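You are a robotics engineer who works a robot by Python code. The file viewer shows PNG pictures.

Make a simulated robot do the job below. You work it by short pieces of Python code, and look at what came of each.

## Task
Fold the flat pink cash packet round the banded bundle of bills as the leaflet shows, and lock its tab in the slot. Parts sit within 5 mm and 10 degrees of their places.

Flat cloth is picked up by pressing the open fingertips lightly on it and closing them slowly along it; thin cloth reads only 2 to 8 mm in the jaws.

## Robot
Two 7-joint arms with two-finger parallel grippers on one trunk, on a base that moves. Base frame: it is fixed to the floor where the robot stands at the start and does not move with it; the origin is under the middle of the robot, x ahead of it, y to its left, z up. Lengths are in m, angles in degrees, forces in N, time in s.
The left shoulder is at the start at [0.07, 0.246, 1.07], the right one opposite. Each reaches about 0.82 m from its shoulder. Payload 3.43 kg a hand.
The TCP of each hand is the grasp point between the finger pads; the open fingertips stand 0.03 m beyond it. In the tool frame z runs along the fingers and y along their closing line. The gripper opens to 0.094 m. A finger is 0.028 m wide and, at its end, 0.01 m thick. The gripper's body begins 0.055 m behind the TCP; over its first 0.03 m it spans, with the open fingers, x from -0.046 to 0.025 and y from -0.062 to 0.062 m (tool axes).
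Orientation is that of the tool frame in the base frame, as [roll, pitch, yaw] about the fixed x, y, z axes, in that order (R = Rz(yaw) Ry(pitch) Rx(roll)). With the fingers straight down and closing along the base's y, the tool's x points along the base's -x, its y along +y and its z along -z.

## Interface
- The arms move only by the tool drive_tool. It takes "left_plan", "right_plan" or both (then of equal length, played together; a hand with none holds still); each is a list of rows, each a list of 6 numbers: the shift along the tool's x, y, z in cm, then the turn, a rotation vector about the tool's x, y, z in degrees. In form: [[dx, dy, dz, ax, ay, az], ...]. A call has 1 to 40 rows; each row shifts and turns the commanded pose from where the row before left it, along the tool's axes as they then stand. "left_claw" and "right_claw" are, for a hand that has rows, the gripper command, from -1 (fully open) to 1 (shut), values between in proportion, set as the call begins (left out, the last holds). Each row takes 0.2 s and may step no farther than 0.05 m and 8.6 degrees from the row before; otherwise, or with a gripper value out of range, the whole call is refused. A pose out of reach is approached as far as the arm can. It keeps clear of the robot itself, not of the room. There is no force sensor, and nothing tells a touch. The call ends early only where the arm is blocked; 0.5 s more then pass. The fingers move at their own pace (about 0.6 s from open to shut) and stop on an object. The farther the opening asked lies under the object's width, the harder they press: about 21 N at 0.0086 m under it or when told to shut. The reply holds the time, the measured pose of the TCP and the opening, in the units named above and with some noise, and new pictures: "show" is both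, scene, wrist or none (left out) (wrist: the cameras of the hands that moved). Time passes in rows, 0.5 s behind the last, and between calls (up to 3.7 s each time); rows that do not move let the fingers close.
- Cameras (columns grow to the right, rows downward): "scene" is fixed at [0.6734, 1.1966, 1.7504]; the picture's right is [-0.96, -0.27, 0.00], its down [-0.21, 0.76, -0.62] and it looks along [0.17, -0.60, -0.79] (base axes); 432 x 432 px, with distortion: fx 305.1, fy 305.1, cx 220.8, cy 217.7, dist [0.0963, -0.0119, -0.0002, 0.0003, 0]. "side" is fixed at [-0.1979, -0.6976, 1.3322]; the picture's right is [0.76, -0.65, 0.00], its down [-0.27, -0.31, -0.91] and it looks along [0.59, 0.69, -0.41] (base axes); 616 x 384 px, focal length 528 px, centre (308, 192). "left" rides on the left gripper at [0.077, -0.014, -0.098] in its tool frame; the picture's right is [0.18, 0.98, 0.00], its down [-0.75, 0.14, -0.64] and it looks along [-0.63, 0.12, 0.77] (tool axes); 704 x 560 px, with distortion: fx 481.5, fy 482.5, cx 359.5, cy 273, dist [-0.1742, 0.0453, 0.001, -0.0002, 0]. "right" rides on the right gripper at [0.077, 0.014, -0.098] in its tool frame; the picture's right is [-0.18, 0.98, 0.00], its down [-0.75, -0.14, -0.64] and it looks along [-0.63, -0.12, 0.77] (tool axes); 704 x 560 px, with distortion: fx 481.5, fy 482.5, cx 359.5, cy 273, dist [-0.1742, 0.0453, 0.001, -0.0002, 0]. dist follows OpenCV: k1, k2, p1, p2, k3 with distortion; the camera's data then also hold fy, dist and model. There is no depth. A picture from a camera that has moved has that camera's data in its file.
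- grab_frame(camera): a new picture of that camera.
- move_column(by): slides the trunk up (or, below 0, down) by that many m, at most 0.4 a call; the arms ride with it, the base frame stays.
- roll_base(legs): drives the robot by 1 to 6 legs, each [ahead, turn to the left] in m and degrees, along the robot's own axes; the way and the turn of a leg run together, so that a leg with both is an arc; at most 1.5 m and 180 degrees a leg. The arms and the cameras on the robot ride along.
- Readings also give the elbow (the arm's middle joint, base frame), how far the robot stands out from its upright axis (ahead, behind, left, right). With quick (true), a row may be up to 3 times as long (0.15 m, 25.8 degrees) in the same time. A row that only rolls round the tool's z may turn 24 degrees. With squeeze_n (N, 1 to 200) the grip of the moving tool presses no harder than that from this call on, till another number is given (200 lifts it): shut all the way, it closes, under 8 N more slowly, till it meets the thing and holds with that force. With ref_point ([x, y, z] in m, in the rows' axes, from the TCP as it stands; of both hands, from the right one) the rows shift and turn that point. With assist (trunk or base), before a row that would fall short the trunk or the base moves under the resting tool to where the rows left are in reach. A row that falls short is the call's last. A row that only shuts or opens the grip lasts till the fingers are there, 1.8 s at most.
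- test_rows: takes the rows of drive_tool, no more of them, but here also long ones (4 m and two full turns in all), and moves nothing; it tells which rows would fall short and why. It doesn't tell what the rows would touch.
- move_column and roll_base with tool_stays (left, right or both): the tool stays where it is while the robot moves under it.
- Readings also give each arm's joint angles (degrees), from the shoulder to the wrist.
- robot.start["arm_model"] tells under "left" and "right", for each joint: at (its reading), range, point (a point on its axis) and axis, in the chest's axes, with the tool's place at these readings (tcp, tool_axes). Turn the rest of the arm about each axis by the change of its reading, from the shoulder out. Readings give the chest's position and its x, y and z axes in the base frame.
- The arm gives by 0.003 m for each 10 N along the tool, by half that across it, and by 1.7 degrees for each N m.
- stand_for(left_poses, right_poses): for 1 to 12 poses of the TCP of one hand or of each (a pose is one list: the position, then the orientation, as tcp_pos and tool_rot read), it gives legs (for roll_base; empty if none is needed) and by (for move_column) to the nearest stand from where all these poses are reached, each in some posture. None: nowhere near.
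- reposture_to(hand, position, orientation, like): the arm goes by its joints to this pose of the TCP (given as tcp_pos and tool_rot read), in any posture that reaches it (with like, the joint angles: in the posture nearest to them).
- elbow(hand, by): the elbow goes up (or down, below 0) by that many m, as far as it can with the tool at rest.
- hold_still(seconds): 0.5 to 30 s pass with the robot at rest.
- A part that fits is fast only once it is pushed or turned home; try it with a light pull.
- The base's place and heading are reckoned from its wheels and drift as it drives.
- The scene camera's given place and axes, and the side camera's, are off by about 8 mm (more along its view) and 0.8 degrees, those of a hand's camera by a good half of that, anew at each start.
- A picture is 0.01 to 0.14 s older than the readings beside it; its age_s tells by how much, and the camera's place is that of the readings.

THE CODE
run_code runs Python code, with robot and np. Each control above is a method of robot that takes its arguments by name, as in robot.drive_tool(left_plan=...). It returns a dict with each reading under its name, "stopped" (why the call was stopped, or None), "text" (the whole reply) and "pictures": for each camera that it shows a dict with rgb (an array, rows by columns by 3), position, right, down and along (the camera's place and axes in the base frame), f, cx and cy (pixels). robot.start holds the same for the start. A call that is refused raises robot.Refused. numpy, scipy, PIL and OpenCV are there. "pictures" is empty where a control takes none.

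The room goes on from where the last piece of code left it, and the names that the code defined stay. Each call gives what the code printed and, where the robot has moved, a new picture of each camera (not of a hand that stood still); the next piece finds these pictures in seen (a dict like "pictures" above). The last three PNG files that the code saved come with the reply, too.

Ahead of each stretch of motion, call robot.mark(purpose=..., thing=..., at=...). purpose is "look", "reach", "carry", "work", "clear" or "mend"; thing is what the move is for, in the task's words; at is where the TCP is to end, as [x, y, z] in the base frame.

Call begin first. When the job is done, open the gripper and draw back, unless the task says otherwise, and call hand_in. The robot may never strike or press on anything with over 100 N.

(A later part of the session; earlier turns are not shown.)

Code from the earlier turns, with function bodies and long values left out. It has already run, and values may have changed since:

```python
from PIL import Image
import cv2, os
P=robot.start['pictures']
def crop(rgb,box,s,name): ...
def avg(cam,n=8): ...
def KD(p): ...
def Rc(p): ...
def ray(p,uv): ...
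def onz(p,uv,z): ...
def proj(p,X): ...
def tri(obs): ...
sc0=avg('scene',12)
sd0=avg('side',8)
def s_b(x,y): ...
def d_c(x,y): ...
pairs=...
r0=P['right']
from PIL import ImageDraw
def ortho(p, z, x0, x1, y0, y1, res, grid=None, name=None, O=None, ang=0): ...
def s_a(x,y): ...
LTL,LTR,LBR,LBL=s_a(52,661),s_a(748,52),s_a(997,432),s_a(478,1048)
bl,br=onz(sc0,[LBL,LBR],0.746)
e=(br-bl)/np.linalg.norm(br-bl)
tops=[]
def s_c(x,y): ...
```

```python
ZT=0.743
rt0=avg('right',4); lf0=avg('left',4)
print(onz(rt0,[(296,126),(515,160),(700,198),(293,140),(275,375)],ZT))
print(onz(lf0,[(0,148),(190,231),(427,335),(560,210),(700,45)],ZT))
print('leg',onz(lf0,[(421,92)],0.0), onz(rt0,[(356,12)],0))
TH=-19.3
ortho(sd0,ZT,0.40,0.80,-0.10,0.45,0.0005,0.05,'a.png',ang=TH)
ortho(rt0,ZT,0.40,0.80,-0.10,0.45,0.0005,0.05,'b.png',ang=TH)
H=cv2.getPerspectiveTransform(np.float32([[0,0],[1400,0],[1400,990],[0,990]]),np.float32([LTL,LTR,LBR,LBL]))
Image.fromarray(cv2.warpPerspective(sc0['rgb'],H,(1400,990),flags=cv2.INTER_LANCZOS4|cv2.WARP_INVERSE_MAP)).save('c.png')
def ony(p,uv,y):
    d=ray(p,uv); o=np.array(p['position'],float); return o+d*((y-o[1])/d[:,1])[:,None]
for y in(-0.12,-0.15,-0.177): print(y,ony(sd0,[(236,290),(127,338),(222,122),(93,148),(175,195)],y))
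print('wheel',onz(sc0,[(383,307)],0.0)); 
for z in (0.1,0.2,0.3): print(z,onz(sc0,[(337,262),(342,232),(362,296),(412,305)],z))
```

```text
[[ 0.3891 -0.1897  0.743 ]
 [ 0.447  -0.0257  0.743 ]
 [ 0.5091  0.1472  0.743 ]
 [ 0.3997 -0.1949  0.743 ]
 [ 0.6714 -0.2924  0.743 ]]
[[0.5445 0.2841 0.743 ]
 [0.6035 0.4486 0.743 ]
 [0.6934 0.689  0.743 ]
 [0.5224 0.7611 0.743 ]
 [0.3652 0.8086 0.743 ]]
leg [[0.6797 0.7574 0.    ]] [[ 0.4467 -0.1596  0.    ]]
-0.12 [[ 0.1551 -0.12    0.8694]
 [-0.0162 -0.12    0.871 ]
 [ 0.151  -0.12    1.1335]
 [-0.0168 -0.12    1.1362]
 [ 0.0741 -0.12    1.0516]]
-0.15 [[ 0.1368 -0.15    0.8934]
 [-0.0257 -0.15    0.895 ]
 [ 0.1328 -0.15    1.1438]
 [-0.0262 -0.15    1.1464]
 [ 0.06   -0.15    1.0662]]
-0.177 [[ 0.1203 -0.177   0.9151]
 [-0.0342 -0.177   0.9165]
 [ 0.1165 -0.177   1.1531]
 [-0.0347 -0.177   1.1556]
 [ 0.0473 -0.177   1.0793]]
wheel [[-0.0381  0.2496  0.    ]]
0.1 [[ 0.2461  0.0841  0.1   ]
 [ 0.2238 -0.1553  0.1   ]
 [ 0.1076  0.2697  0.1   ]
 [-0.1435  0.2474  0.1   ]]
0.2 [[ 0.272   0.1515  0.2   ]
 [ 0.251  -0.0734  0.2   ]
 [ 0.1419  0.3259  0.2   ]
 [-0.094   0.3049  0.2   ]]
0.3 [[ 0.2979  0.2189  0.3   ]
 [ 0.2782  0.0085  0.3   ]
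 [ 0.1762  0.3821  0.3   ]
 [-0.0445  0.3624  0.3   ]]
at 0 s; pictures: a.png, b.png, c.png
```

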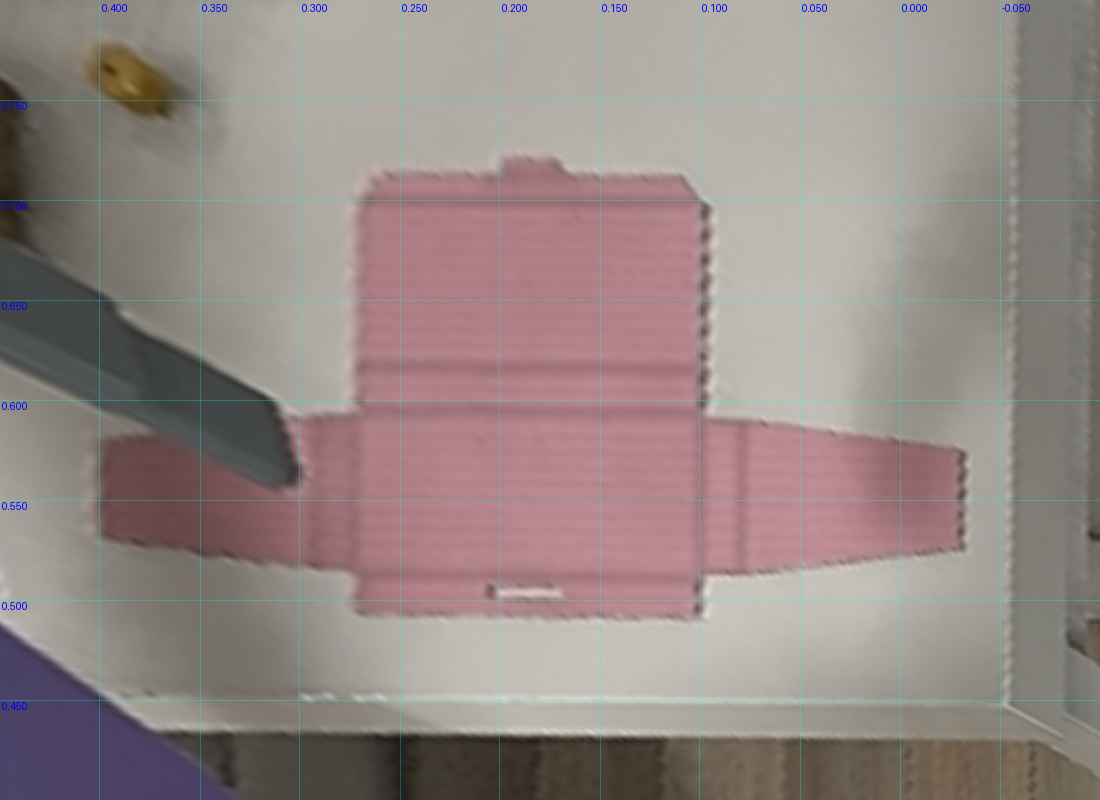

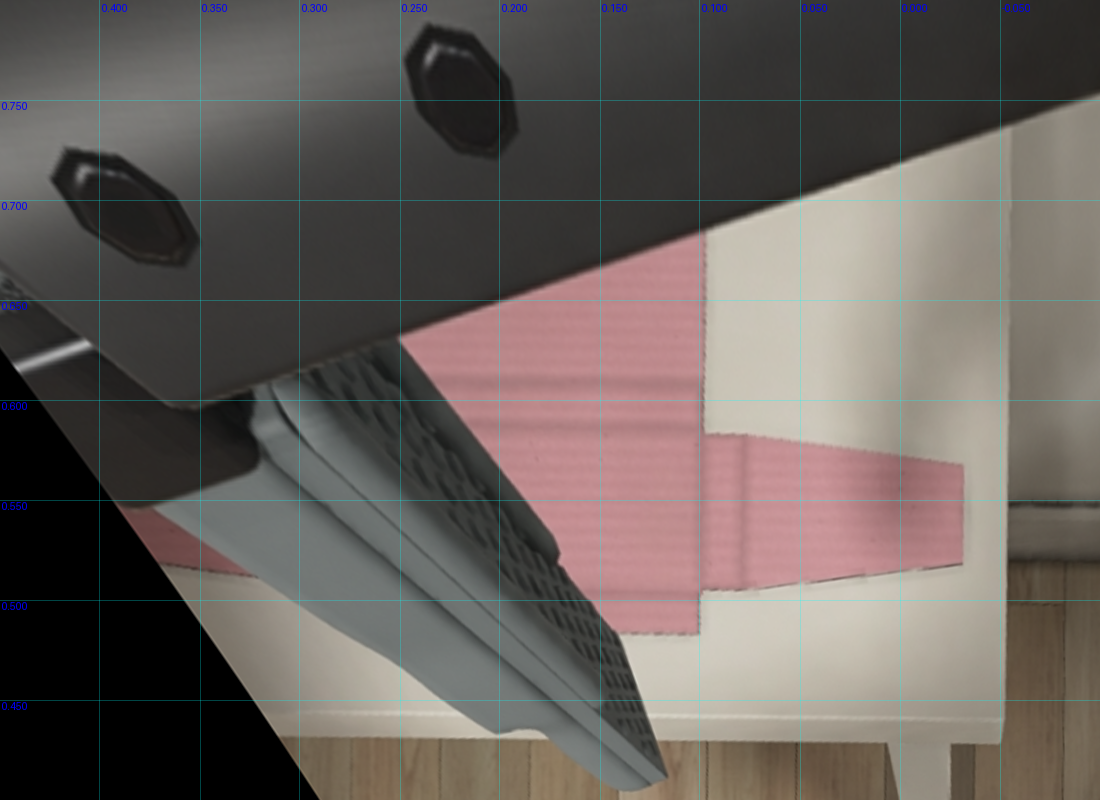

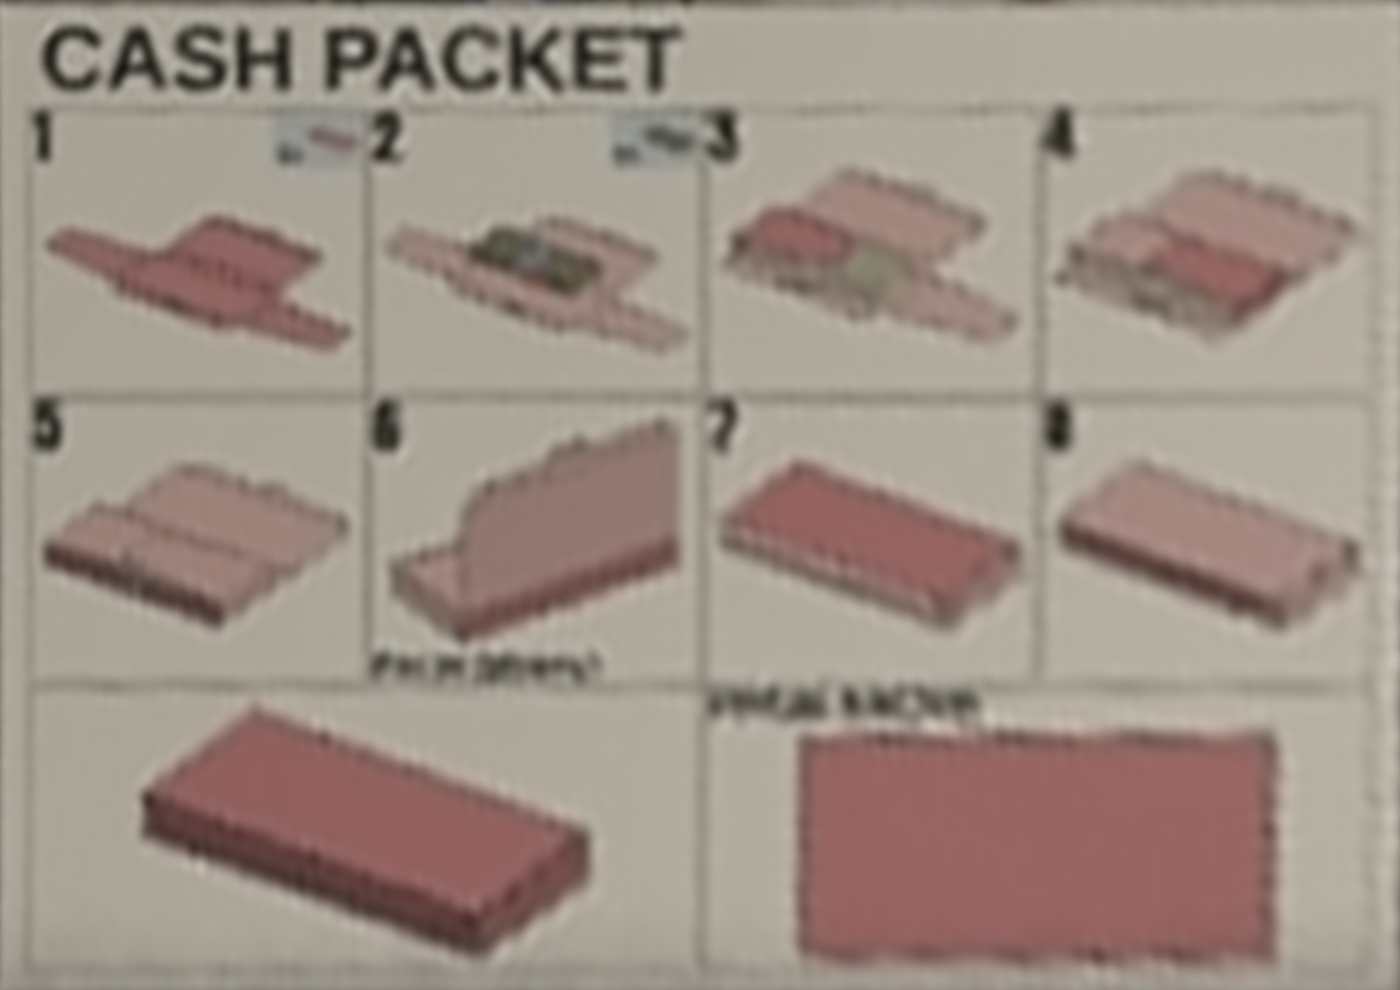

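```python
from scipy.spatial.transform import Rotation as Rot, Slerp
from scipy.optimize import least_squares
AM=robot.start['arm_model']
def fk(h,q):
    m=AM[h]; R=np.eye(3); t=np.zeros(3); pts=[]
    for i in range(7):
        a=np.array(m['axis'][i]); a=a/np.linalg.norm(a); p=np.array(m['point'][i])
        pts.append(R@p+t)
        Ri=Rot.from_rotvec(a*np.radians(q[i]-m['at'][i])).as_matrix()
        t=R@(p-Ri@p)+t; R=R@Ri
    return R@np.array(m['tcp'])+t, R@np.array(m['tool_axes']).T, np.array(pts)
def ik(h,p,R,q0,w=1e-4,elbow=None):
    lo,hi=np.array(AM[h]['range']).T
    def res(q):
        P_,R_,pts=fk(h,q)
        r=[(P_-p)*10,Rot.from_matrix(R.T@R_).as_rotvec()*2,(q-q0)*w]
        if elbow is not None: r.append([(pts[3][2]-elbow)*0.3])
        return np.concatenate(r)
    s=least_squares(res,np.clip(q0,lo+1,hi-1),bounds=(lo,hi))
    P_,R_,pts=fk(h,s.x)
    return s.x,np.linalg.norm(P_-p),np.degrees(Rot.from_matrix(R.T@R_).magnitude()),pts
def Rz(a): return Rot.from_euler('z',a,degrees=True).as_matrix()
def Ry(a): return Rot.from_euler('y',a,degrees=True).as_matrix()
def Rx(a): return Rot.from_euler('x',a,degrees=True).as_matrix()
DOWN=np.diag([-1.,1,-1])
T2B=Rz(TH)
for y in(-0.04,-0.07,-0.1): print(y,ony(sd0,[(33,105),(62,260),(88,355),(98,375)],y))
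ql=np.array(robot.start['left_joint angles'])
def seg_leaf(a,b):
    # min distance from segment to leaflet plate (table frame)
    A=a+np.linspace(0,1,30)[:,None]*(b-a)
    o=np.array([0.635,0.914,0.745]); e1=np.array([0.158,0,0.255]); L=np.linalg.norm(e1); e1/=L
    s=np.clip((A-o)@e1,0,L); t=np.clip(A[:,1]-o[1],0,0.422)
    return np.linalg.norm(A-(o+s[:,None]*e1+t[:,None]*np.array([0,1,0])),axis=1).min()
for (cu,cv,hd,cz) in [(0.42,0.585,0,1.19),(0.44,0.585,-10,1.19),(0.44,0.585,-10,1.13),(0.40,0.585,-15,1.17),(0.46,0.585,10,1.17)]:
  for yaw in (90,-90):
    for tilt in (0,15):
        Rt=Rx(tilt)@Rz(yaw)@DOWN
        pt=np.array([0.949,1.115,0.777]); C=np.array([cu,cv,cz]); Rb=Rz(hd)
        q,ep,er,pts=ik('left',Rb.T@(pt-C),Rb.T@Rt,ql)
        W=pts@Rb.T+C
        print((cu,cv,hd,cz),yaw,tilt,q.round(0),round(ep,3),round(er,1),'elbow',W[3].round(2),'clr',round(seg_leaf(W[3],W[5]),3))
```

```text
-0.04 [[-0.0498 -0.04    1.1747]
 [-0.0555 -0.04    0.9693]
 [-0.0492 -0.04    0.808 ]
 [-0.0416 -0.04    0.766 ]]
-0.07 [[-0.0566 -0.07    1.1819]
 [-0.062  -0.07    0.9859]
 [-0.056  -0.07    0.8319]
 [-0.0488 -0.07    0.7918]]
-0.1 [[-0.0633 -0.1     1.1891]
 [-0.0685 -0.1     1.0024]
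 [-0.0628 -0.1     0.8558]
 [-0.0559 -0.1     0.8177]]
(0.42, 0.585, 0, 1.19) 90 0 [ 90.  13. -38.  54.  68. -59.  53.] 0.0 0.0 elbow [0.77 0.91 1.17] clr 0.093
(0.42, 0.585, 0, 1.19) 90 15 [ 88.   1. -46.  63.  66. -46.  55.] 0.0 0.0 elbow [0.78 0.86 1.16] clr 0.094
(0.42, 0.585, 0, 1.19) -90 0 [  95.   22.  -21.   54.   42.  -52. -120.] 0.0 0.0 elbow [0.76 0.95 1.19] clr 0.095
(0.42, 0.585, 0, 1.19) -90 15 [  97.   14.  -24.   63.   24.  -37. -109.] 0.0 0.0 elbow [0.77 0.91 1.2 ] clr 0.101
(0.44, 0.585, -10, 1.19) 90 0 [ 97.  24. -39.  70.  71. -51.  37.] 0.0 0.0 elbow [0.83 0.9  1.2 ] clr 0.123
(0.44, 0.585, -10, 1.19) 90 15 [ 94.  12. -44.  78.  72. -37.  36.] 0.0 0.0 elbow [0.84 0.84 1.19] clr 0.124
(0.44, 0.585, -10, 1.19) -90 0 [ 108.   41.  -19.   70.   23.  -39. -125.] 0.0 0.0 elbow [0.79 0.97 1.23] clr 0.117
(0.44, 0.585, -10, 1.19) -90 15 [ 107.   30.  -23.   78.    7.  -24. -109.] 0.0 0.0 elbow [0.82 0.93 1.24] clr 0.123
(0.44, 0.585, -10, 1.13) 90 0 [106.  20. -44.  78.  69. -55.  37.] 0.0 0.0 elbow [0.83 0.89 1.18] clr 0.12
(0.44, 0.585, -10, 1.13) 90 15 [103.   8. -48.  85.  71. -40.  36.] 0.0 0.0 elbow [0.84 0.83 1.17] clr 0.12
(0.44, 0.585, -10, 1.13) -90 0 [ 122.   40.  -25.   78.   17.  -42. -120.] 0.0 0.0 elbow [0.78 0.97 1.22] clr 0.111
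(0.44, 0.585, -10, 1.13) -90 15 [ 119.   28.  -29.   85.    5.  -27. -108.] 0.0 0.0 elbow [0.8  0.92 1.23] clr 0.118
(0.4, 0.585, -15, 1.17) 90 0 [ 97.  29. -41.  65.  69. -56.  42.] 0.0 0.0 elbow [0.81 0.9  1.18] clr 0.111
(0.4, 0.585, -15, 1.17) 90 15 [ 94.  17. -47.  74.  70. -42.  42.] 0.0 0.0 elbow [0.82 0.84 1.17] clr 0.113
(0.4, 0.585, -15, 1.17) -90 0 [ 108.   44.  -23.   65.   28.  -46. -123.] 0.0 0.0 elbow [0.78 0.95 1.21] clr 0.108
(0.4, 0.585, -15, 1.17) -90 15 [ 108.   34.  -27.   74.   12.  -30. -111.] 0.0 0.0 elbow [0.8  0.91 1.22] clr 0.114
(0.46, 0.585, 10, 1.17) 90 0 [ 94.   1. -37.  58.  67. -59.  53.] 0.0 0.0 elbow [0.77 0.91 1.17] clr 0.093
(0.46, 0.585, 10, 1.17) 90 15 [ 92. -11. -45.  66.  65. -46.  55.] 0.0 0.0 elbow [0.78 0.86 1.16] clr 0.092
(0.46, 0.585, 10, 1.17) -90 0 [  99.   11.  -19.   58.   38.  -52. -119.] 0.0 0.0 elbow [0.75 0.95 1.19] clr 0.095
(0.46, 0.585, 10, 1.17) -90 15 [ 101.    3.  -22.   66.   22.  -37. -107.] 0.0 0.0 elbow [0.77 0.91 1.2 ] clr 0.099
at 0 s; pictures: none, as the robot has not moved
```

```python
from scipy.interpolate import CubicSpline
S={'r':robot.start,'cmd':{}}
def eul(R): return Rot.from_matrix(R).as_euler('xyz',degrees=True)
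def meas(h,r=None):
    r=r or S['r']; return np.array(r[h+'_tcp_pos'],float),Rot.from_euler('xyz',r[h+'_tool_rot'],degrees=True).as_matrix()
def sync(r=None,hands=('left','right')):
    if r is not None: S['r']=r
    for h in hands: S['cmd'][h]=meas(h)
sync()
def tb(p): return T2B@np.array(p,float)
def bt(p): return (np.array(p,float))@T2B
def path(start,wps,v=0.035,w=7.0,n=None,smooth=True,ease=True):
    Ps=np.array([start[0]]+[a for a,b in wps]); Rs=Rot.from_matrix([start[1]]+[b for a,b in wps])
    d=np.maximum(np.linalg.norm(np.diff(Ps,axis=0),axis=1)/v,np.degrees((Rs[:-1].inv()*Rs[1:]).magnitude())/w)+1e-6
    t=np.r_[0,np.cumsum(d)]
    if n is None: n=max(1,int(np.ceil(t[-1]+(1.2 if ease and t[-1]>1.5 else 0))))
    if ease and n>=4:
        sp=np.ones(n); sp[0]=0.55; sp[-1]=0.35; sp[-2]=0.8
    else: sp=np.ones(n)
    s=np.cumsum(sp)/sp.sum()*t[-1]; s=np.minimum(s,t[-1])
    if smooth and len(Ps)>2:
        from scipy.interpolate import PchipInterpolator
        Pq=tb_many(PchipInterpolator(t,Ps@T2B)(s))
    else: Pq=np.array([np.interp(s,t,Ps[:,i]) for i in range(3)]).T
    return list(zip(Pq,Slerp(t,Rs)(s).as_matrix()))
def tb_many(X): return X@T2B.T
def torows(start,poses):
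    p,R=start; rows=[]
    for p2,R2 in poses:
        rows.append([float(x) for x in np.r_[R.T@(p2-p)*100,np.degrees(Rot.from_matrix(R.T@R2).as_rotvec())]]); p,R=p2,R2
    return rows
def tstr(h,r=None):
    r=r or S['r']; p,R=meas(h,r); c=S['cmd'][h]
    return f"{h}: T{bt(p)} err_mm{(bt(p)-bt(c[0]))*1000} rot_err{np.degrees(Rot.from_matrix(R@c[1].T).as_rotvec())@T2B} w={r[h+'_width']} q={r[h+'_joint angles']} elbowT{bt(r[h+'_elbow'])}"
def drive(left=None,right=None,test=False,**kw):
    pl={}; n=max(len(x) for x in(left,right) if x)
    for h,x in(('left',left),('right',right)):
        if x:
            x=list(x)+[x[-1]]*(n-len(x)); pl[h+'_plan']=torows(S['cmd'][h],x)
    if test:
        r=robot.test_rows(**pl); print(r['text']); return r
    r=robot.drive_tool(**pl,**kw); S['r']=r
    for h,x in(('left',left),('right',right)):
        if x: S['cmd'][h]=x[-1]; print(tstr(h))
    print('t',r['time'],'rows',n,'stopped',r['stopped'],'chest',r['chest position'])
    if r['stopped']: print(r['text'])
    return r
def W(p,R): return (tb(p),T2B@R)   # table-frame pose -> base-frame pose
def roll_sim(x,y,th,legs):
    out=[]
    for a,t in legs:
        for i in range(20):
            th+=t/40; x+=a/20*np.cos(np.radians(th)); y+=a/20*np.sin(np.radians(th)); th+=t/40; out.append((x,y,th))
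    return np.array(out)
# table-frame path
def f(z):
    o=roll_sim(0,0,19.5,[(z[0],z[1]),(z[2],0),(0.22,-12-19.5-z[1])])[-1]
    return [o[0]-0.41,o[1]-0.575,(z[0]-0.2)*0.1]
z=least_squares(f,[0.2,45,0.3]).x; print(z)
legs=[(z[0],z[1]),(z[2],0),(0.22,-12-19.5-z[1])]
o=roll_sim(0,0,19.5,legs); print(legs); print(o[::4])
for c in o[38::2]:
    print(c.round(3), (c[:2]+Rz(c[2])[:2,:2]@[0.46,0.42]).round(3))
```

```text
[ 0.2    53.3094  0.3501]
[(np.float64(0.2), np.float64(53.30936158841376)), (np.float64(0.3500536875939294), 0), (0.22, np.float64(-84.80936158841376))]
[[ 0.0093  0.0036 22.1655]
 [ 0.0448  0.022  32.8273]
 [ 0.0762  0.0467 43.4892]
 [ 0.1025  0.0767 54.1511]
 [ 0.1228  0.1112 64.813 ]
 [ 0.1388  0.1558 72.8094]
 [ 0.1595  0.2227 72.8094]
 [ 0.1802  0.2896 72.8094]
 [ 0.2009  0.3565 72.8094]
 [ 0.2216  0.4234 72.8094]
 [ 0.2407  0.4839 68.5689]
 [ 0.2626  0.5219 51.607 ]
 [ 0.2946  0.5519 34.6451]
 [ 0.3339  0.5712 17.6833]
 [ 0.3772  0.5782  0.7214]]
[ 0.232  0.457 72.809] [-0.033  1.02 ]
[ 0.241  0.484 68.569] [0.018 1.066]
[ 0.25   0.504 60.088] [0.116 1.112]
[ 0.263  0.522 51.607] [0.219 1.143]
[ 0.277  0.538 43.126] [0.326 1.159]
[ 0.295  0.552 34.645] [0.434 1.159]
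[ 0.314  0.563 26.164] [0.541 1.143]
[ 0.334  0.571 17.683] [0.645 1.111]
[0.355 0.576 9.202] [0.742 1.064]
[0.377 0.578 0.721] [0.832 1.004]
[ 0.399  0.577 -7.76 ] [0.912 0.931]
at 0 s; pictures: none, as the robot has not moved
```

```python
robot.mark(purpose='reach',thing='banded bundle of bills',at=[float(x) for x in tb([0.949,1.12,0.777])])
r=robot.move_column(by=0.12); sync(r); print(r['text'])
Rv=Rz(-32)@Ry(-17)@DOWN
drive(left=path(S['cmd']['left'],[(np.array([0.42,0.45,1.105]),Rv)]))
rt1=avg('right',3)
r=robot.roll_base(legs=[[0.2,53.3],[0.35,0],[0.132,-50.9]]); sync(r); print(r['text'])
lf1=avg('left',6)
Image.fromarray(lf1['rgb']).resize((1408,1120),Image.LANCZOS).save('a.png')
print(tstr('left'),tstr('right'))
```

```text
time: 2.1
left_tcp_pos: [0.4198, 0.5647, 1.1078]
left_tool_rot: [-179.9, 0.0, -179.9]
left_width: 0.0939
left_joint angles: [144.8, 5.9, -52.0, 89.8, 48.0, -77.2, -38.0]
left_elbow: [0.2498, 0.3006, 1.4128]
right_tcp_pos: [0.3342, -0.1309, 1.1081]
right_tool_rot: [-180.0, 0.0, -179.9]
right_width: 0.0939
right_joint angles: [169.5, 27.4, 35.8, 132.9, -14.1, -70.0, 72.9]
right_elbow: [0.1416, -0.3643, 1.4437]
trunk travel left (down, up): [-0.77, 0.07]
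robot x, y, heading: [0.0001, -0.0011, 0.2]
stands out: [0.48, 0.272, 0.627, 0.439]
chest position: [-0.0003, -0.0005, 1.1889]
chest axes: [[1.0, 0.0, -0.0005], [0.0, 1.0, -0.0002], [0.0005, 0.0002, 1.0]]
left: T[0.2471 0.5623 1.1072] err_mm[-0.5189 -1.2413  2.2   ] rot_err[0.346  0.2295 0.087 ] w=0.0939 q=[162.3, -0.4, -42.0, 113.4, 52.4, -62.5, -76.7] elbowT[0.0794 0.3089 1.4595]
t 3.9 rows 7 stopped None chest [-0.0001, -0.0007, 1.1889]
time: 11.2
left_tcp_pos: [0.8888, 0.9029, 1.1053]
left_tool_rot: [179.8, 16.9, 150.8]
left_width: 0.0939
left_joint angles: [162.6, 0.0, -41.9, 113.4, 52.1, -62.5, -77.0]
left_elbow: [0.6557, 0.7093, 1.4604]
right_tcp_pos: [0.8334, 0.3187, 1.108]
right_tool_rot: [180.0, 0.0, -176.8]
right_width: 0.0939
right_joint angles: [169.7, 27.5, 35.7, 132.9, -13.9, -70.0, 72.8]
right_elbow: [0.6572, 0.0778, 1.4446]
trunk travel left (down, up): [-0.77, 0.07]
robot x, y, heading: [0.4968, 0.4329, 2.9]
stands out: [0.469, 0.272, 0.541, 0.44]
chest position: [0.495, 0.433, 1.1897]
chest axes: [[0.9985, 0.054, -0.0005], [-0.054, 0.9985, 0.0003], [0.0005, -0.0003, 1.0]]
left: T[0.5404 1.1459 1.1053] err_mm[0. 0. 0.] rot_err[0. 0. 0.] w=0.0939 q=[162.6, 0.0, -41.9, 113.4, 52.1, -62.5, -77.0] elbowT[0.3844 0.8862 1.4604] right: T[0.6812 0.5762 1.108 ] err_mm[0. 0. 0.] rot_err[0. 0. 0.] w=0.0939 q=[169.7, 27.5, 35.7, 132.9, -13.9, -70.0, 72.8] elbowT[0.5946 0.2906 1.4446]
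at 11 s; pictures: scene, right, left, side, a.png
```

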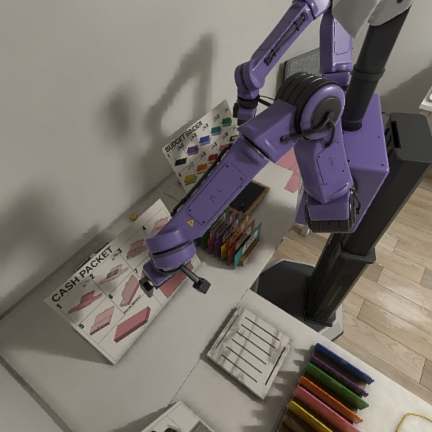

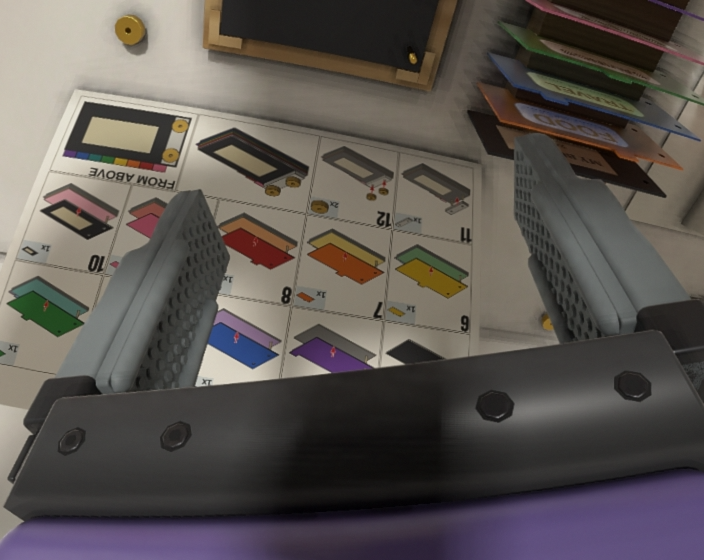

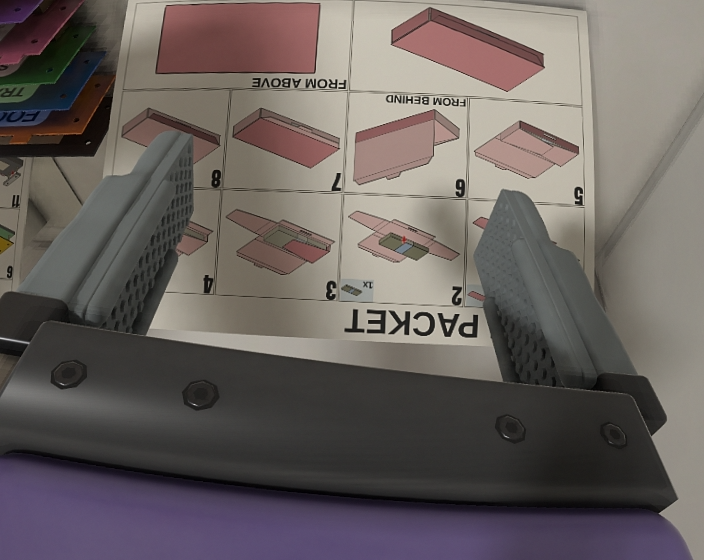

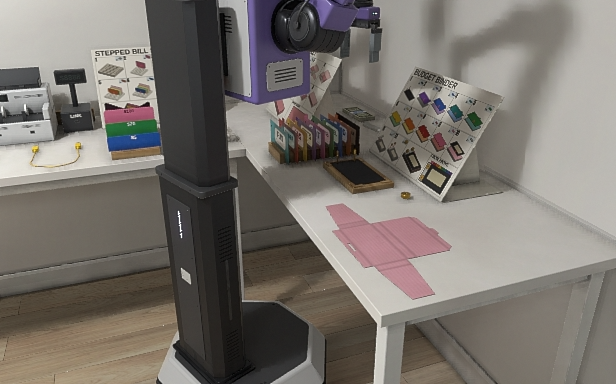

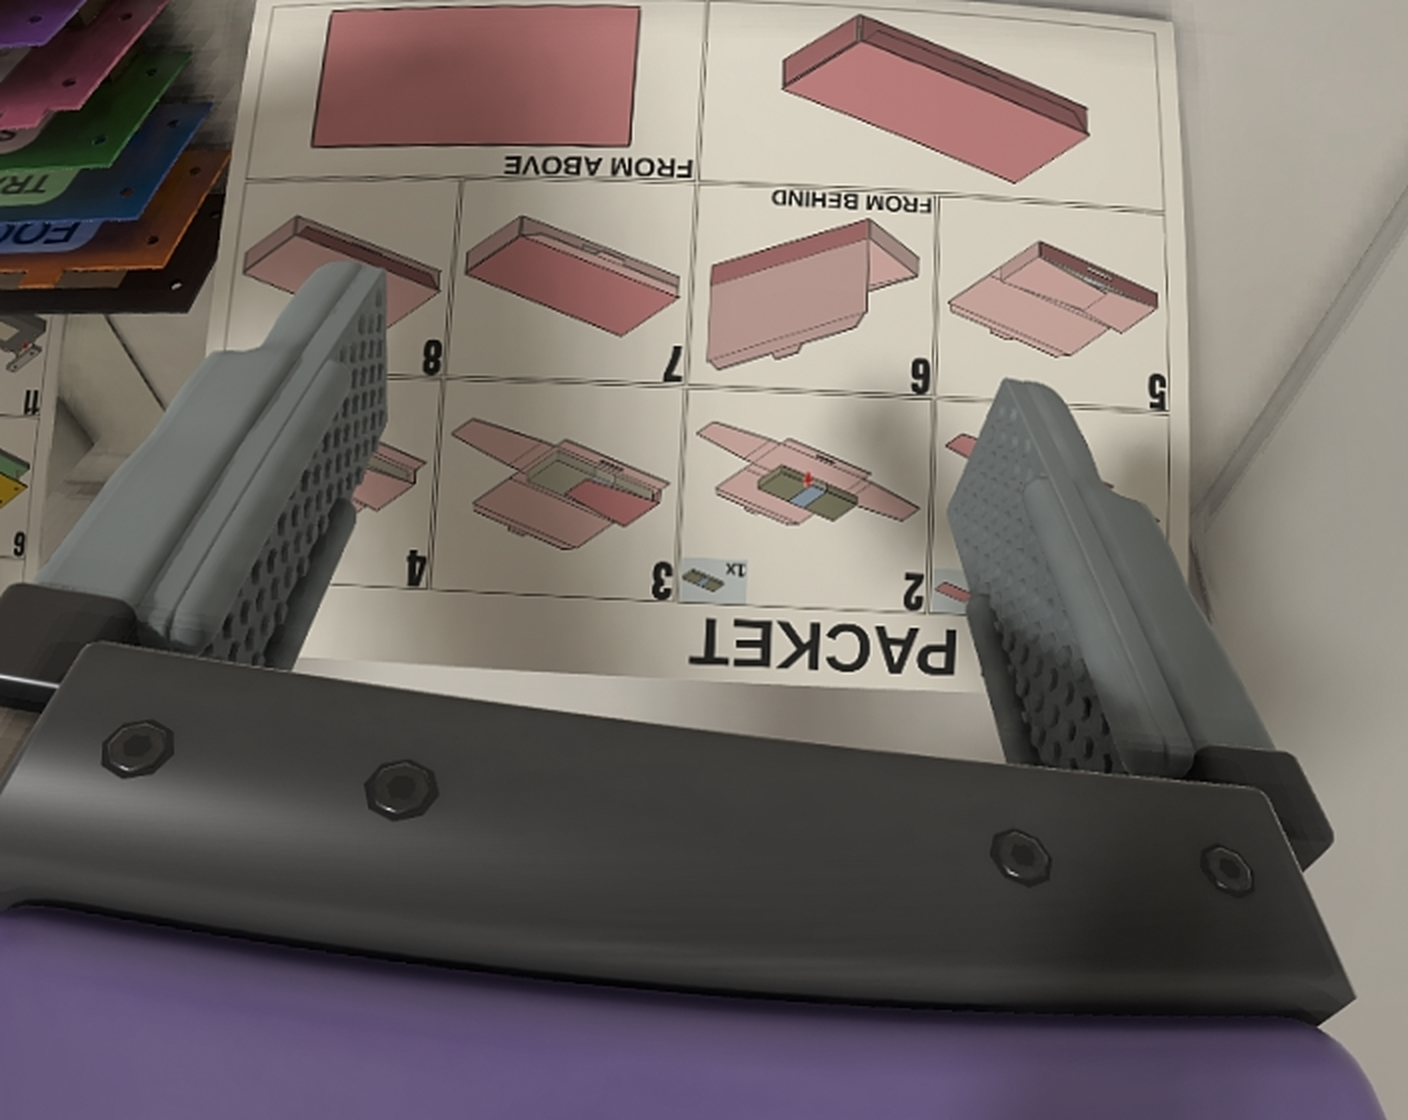

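```python
lf1=avg('left',12); sd1=avg('side',6)
def cropr(rgb,box,s,name,rot=180):
    im=Image.fromarray(rgb).crop(box); im=im.resize((int(im.width*s),int(im.height*s)),Image.LANCZOS).rotate(rot); im.save(name)
cropr(lf1['rgb'],(380,0,560,100),8,'a.png')
cropr(lf1['rgb'],(112,95,350,195),6.5,'b.png')
cropr(lf1['rgb'],(210,95,590,290),4,'c.png')
```

```text
at 11 s; pictures: a.png, b.png, c.png
```

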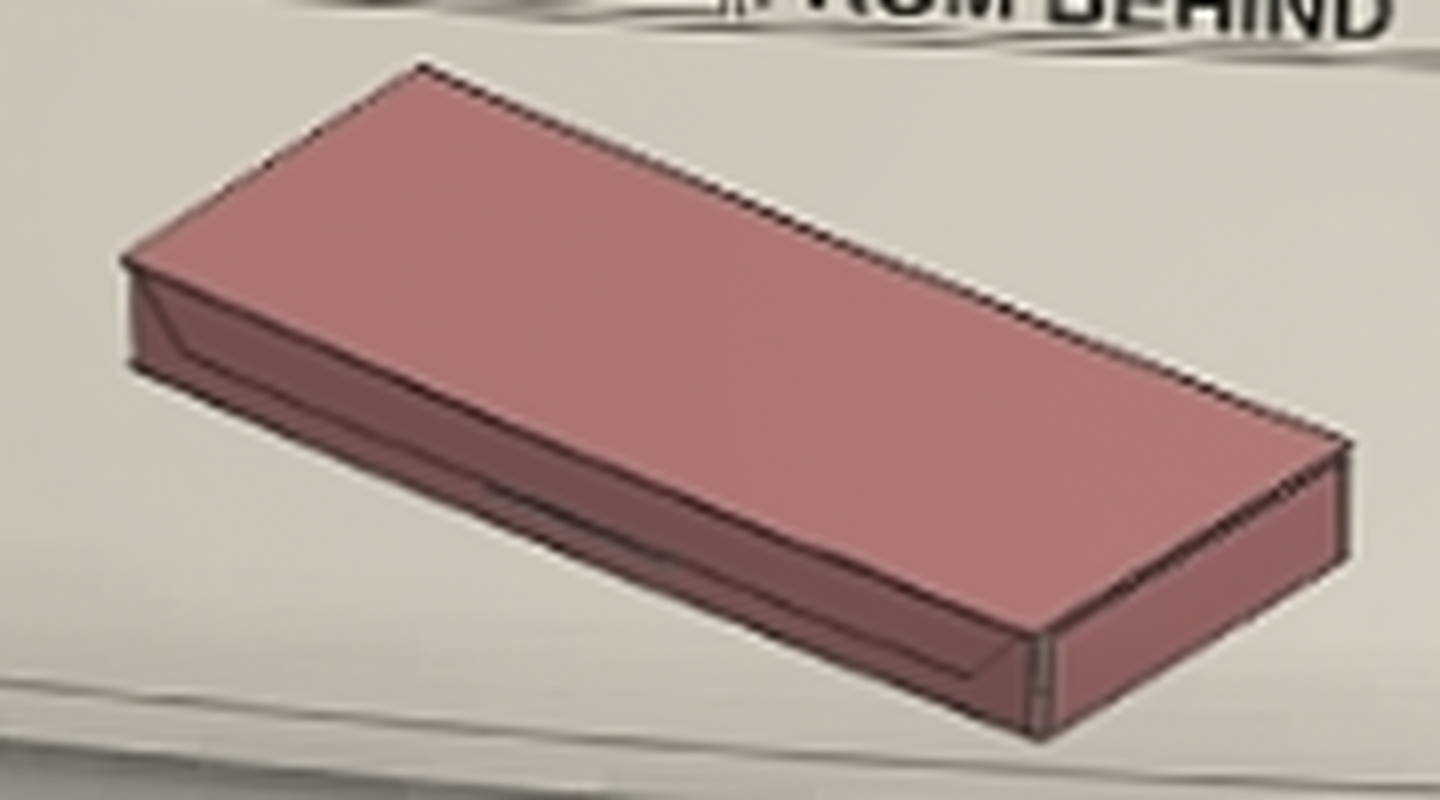

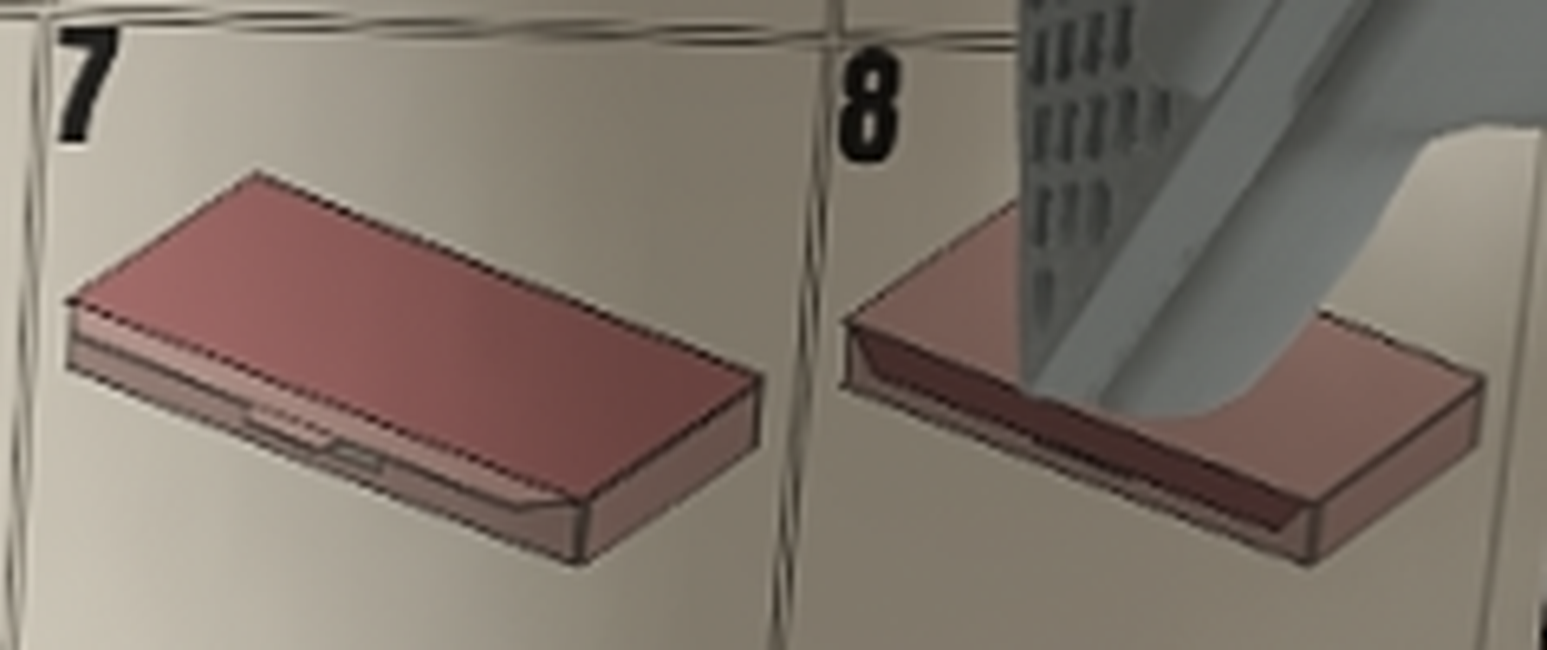

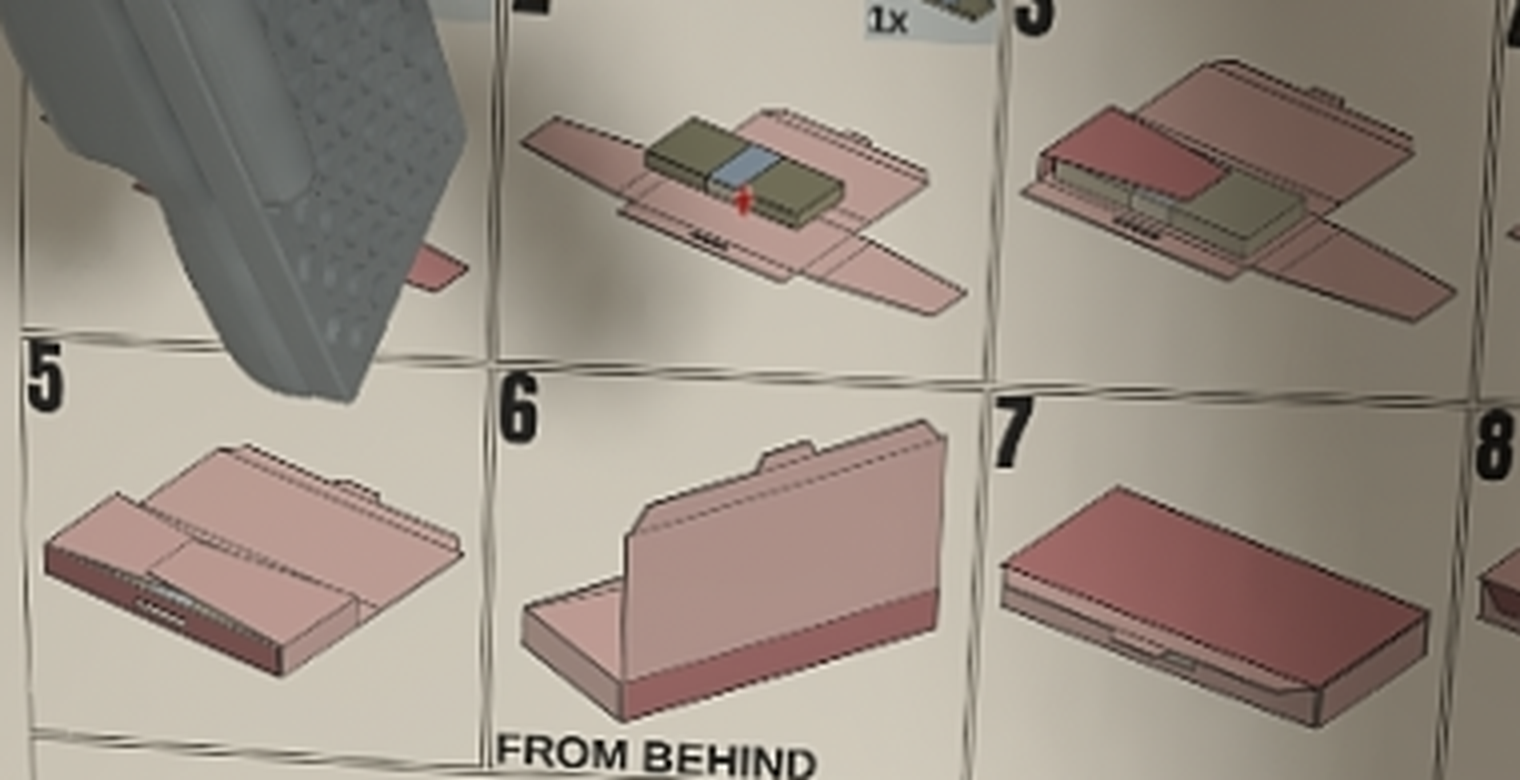

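```python
r=robot.roll_base(legs=[[0.085,-33.0]]); sync(r); print(r['robot x, y, heading'],r['stopped'])
print(tstr('left'),tstr('right'))
lf2=avg('left',3)
print('bundle from side',bt(onz(sd1,[(343,110),(360,108),(374,116),(357,119)],0.76)))
crop(sd1['rgb'],(320,85,400,140),14,'a.png')
Rg=Rz(-90)@DOWN
pl=path(S['cmd']['left'],[W([0.935,1.10,1.07],Rz(-80)@Ry(-4)@DOWN),W([0.94,1.125,0.96],Rg)])
drive(left=pl,test=True)
```

```text
[0.5736, 0.4146, -29.9] None
left: T[0.9036 0.9439 1.1054] err_mm[0. 0. 0.] rot_err[0. 0. 0.] w=0.0939 q=[162.6, 0.0, -41.8, 113.4, 52.1, -62.5, -76.9] elbowT[0.6298 0.8096 1.4582] right: T[0.7084 0.3889 1.1062] err_mm[0. 0. 0.] rot_err[0. 0. 0.] w=0.0939 q=[169.8, 27.5, 35.7, 133.0, -13.9, -70.0, 72.8] elbowT[0.472  0.1989 1.4473]
bundle from side [[0.9364 1.165  0.76  ]
 [1.0142 1.1674 0.76  ]
 [1.0121 1.0416 0.76  ]
 [0.9321 1.0286 0.76  ]]
every row is in reach
at 14 s; pictures: scene, right, left, side, a.png
```

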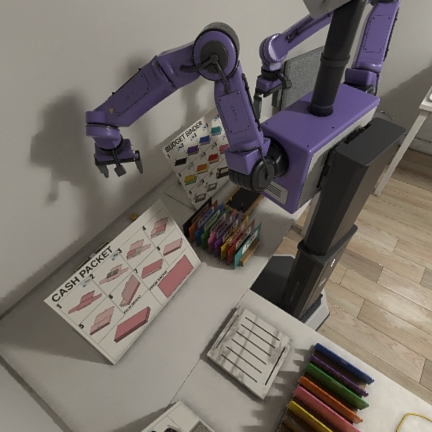

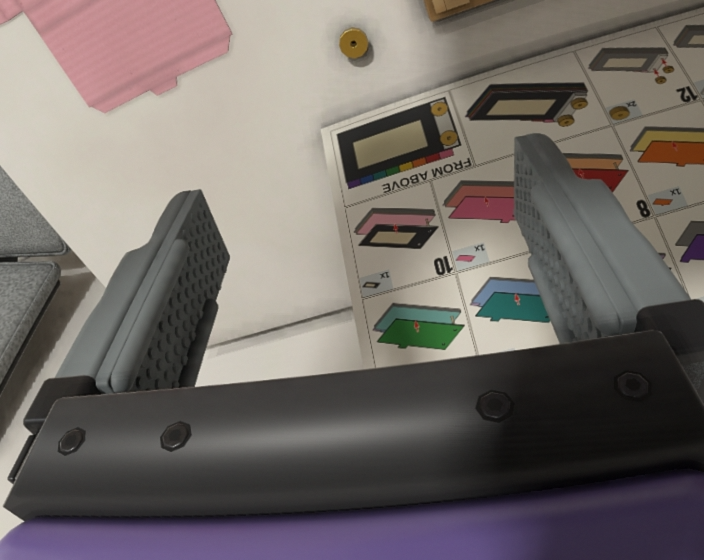

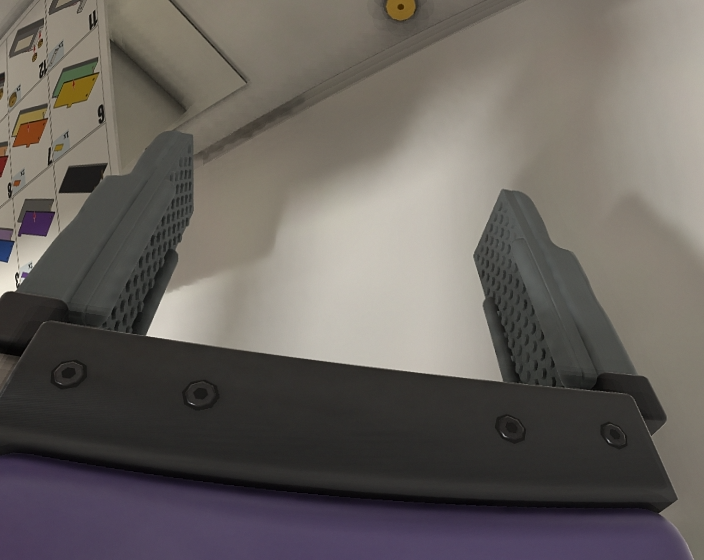

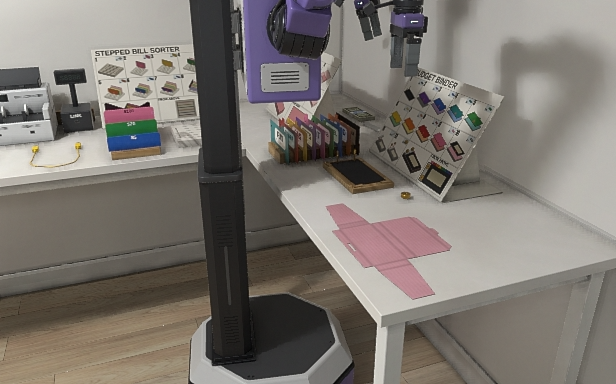

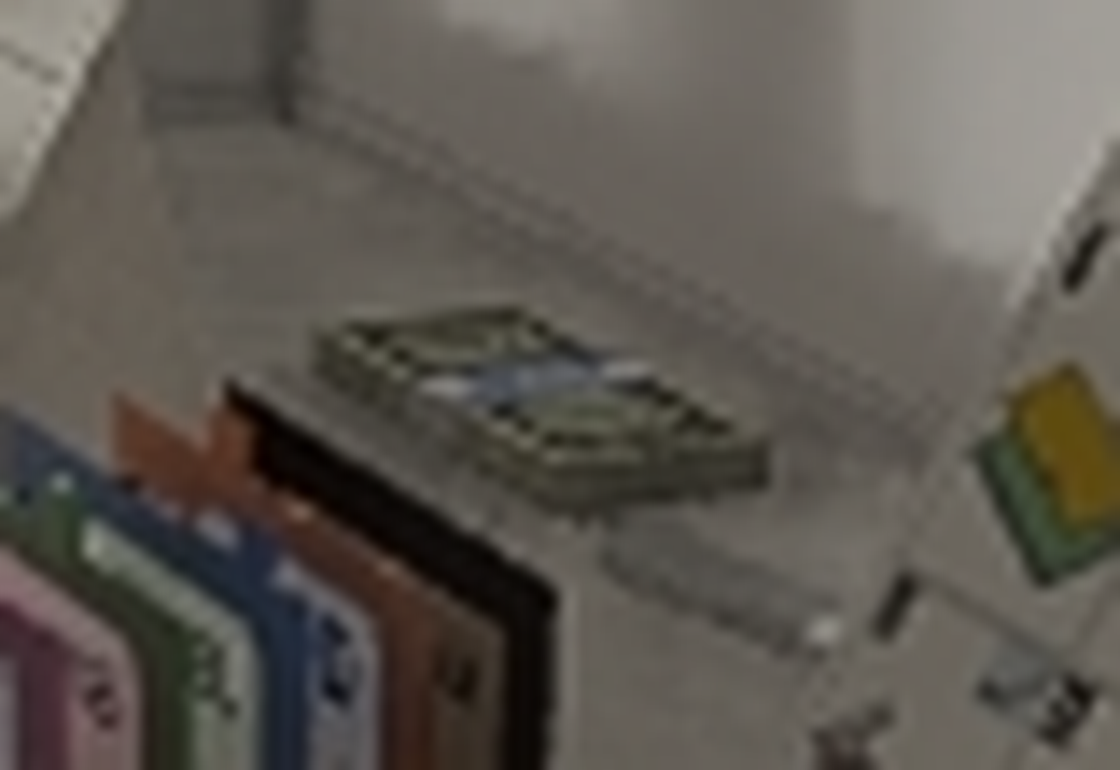

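```python
print('wall line',bt(onz(lf2,[(207,163),(330,97),(520,2)],ZT)),'nut',bt(onz(lf2,[(401,7)],ZT+0.008)),bt(onz(sc0,[(132.5,216.3)],ZT+0.008)))
r=drive(left=pl)
lf3=avg('left',4)
ortho(lf3,0.76,0.80,1.08,0.92,1.26,0.0004,0.02,'a.png',ang=TH)
```

```text
wall line [[1.0535 0.5965 0.743 ]
 [1.0563 0.7871 0.743 ]
 [1.0557 0.9985 0.743 ]] nut [[1.0038 0.9039 0.751 ]] [[0.9955 0.9072 0.751 ]]
left: T[0.9396 1.1257 0.9612] err_mm[-0.3628  0.7285  1.2   ] rot_err[ 0.1003  0.1998 -0.1998] w=0.0939 q=[133.3, 30.0, -39.4, 77.2, 30.4, -59.7, -119.5] elbowT[0.7412 0.934  1.3424]
t 16.2 rows 10 stopped None chest [0.5753, 0.4153, 1.1899]
at 16 s; pictures: scene, left, side, a.png
```

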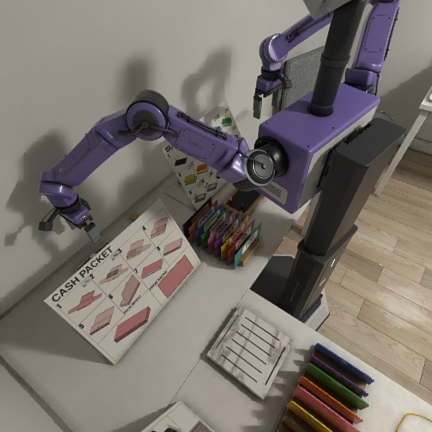

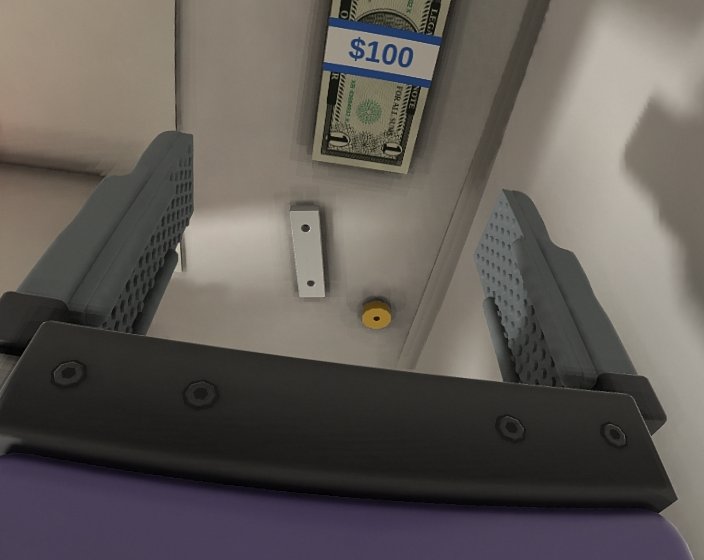

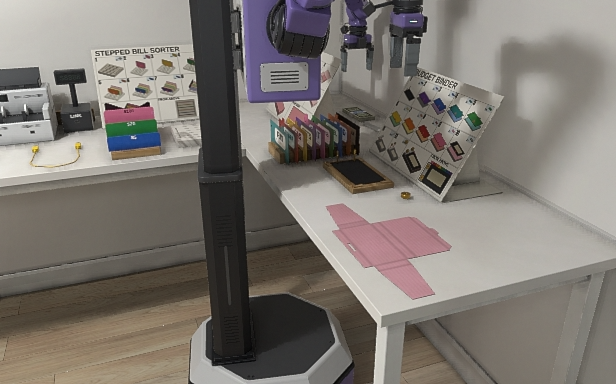

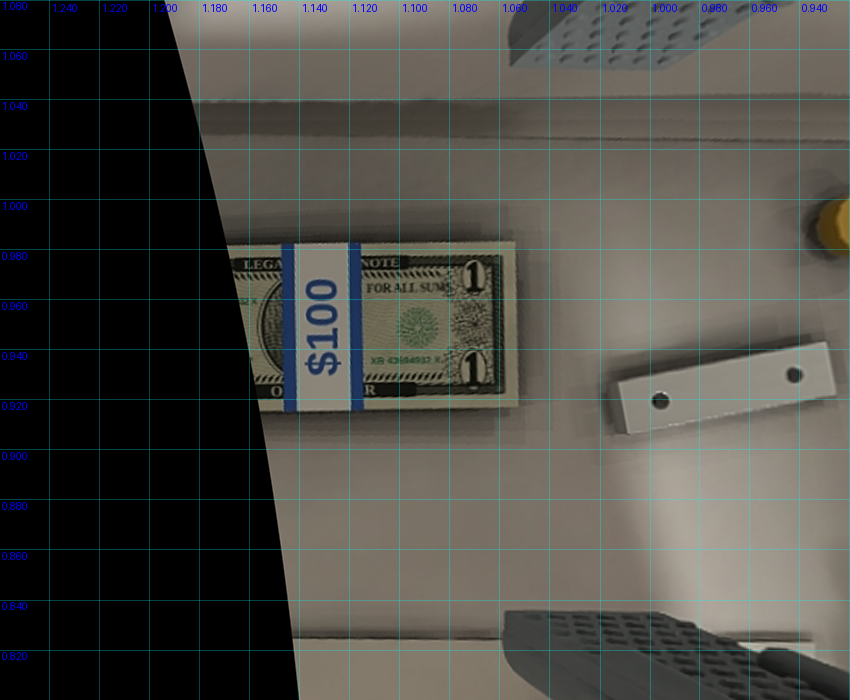

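```python
Rg=Rz(-89.2)@DOWN
r=drive(left=path(S['cmd']['left'],[W([0.949,1.131,0.825],Rg)]))
lf4=avg('left',4)
ortho(lf4,0.76,0.88,1.02,1.02,1.22,0.0002,0.01,'a.png',ang=TH)
```

```text
left: T[0.9466 1.1319 0.8262] err_mm[-2.4029  0.8742  1.2   ] rot_err[0.195  0.3033 0.3005] w=0.0939 q=[110.1, 38.6, -25.4, 63.8, 30.6, -50.6, -121.6] elbowT[0.7666 0.9579 1.241 ]
t 17.9 rows 6 stopped None chest [0.5756, 0.4145, 1.188]
at 18 s; pictures: scene, left, side, a.png
```

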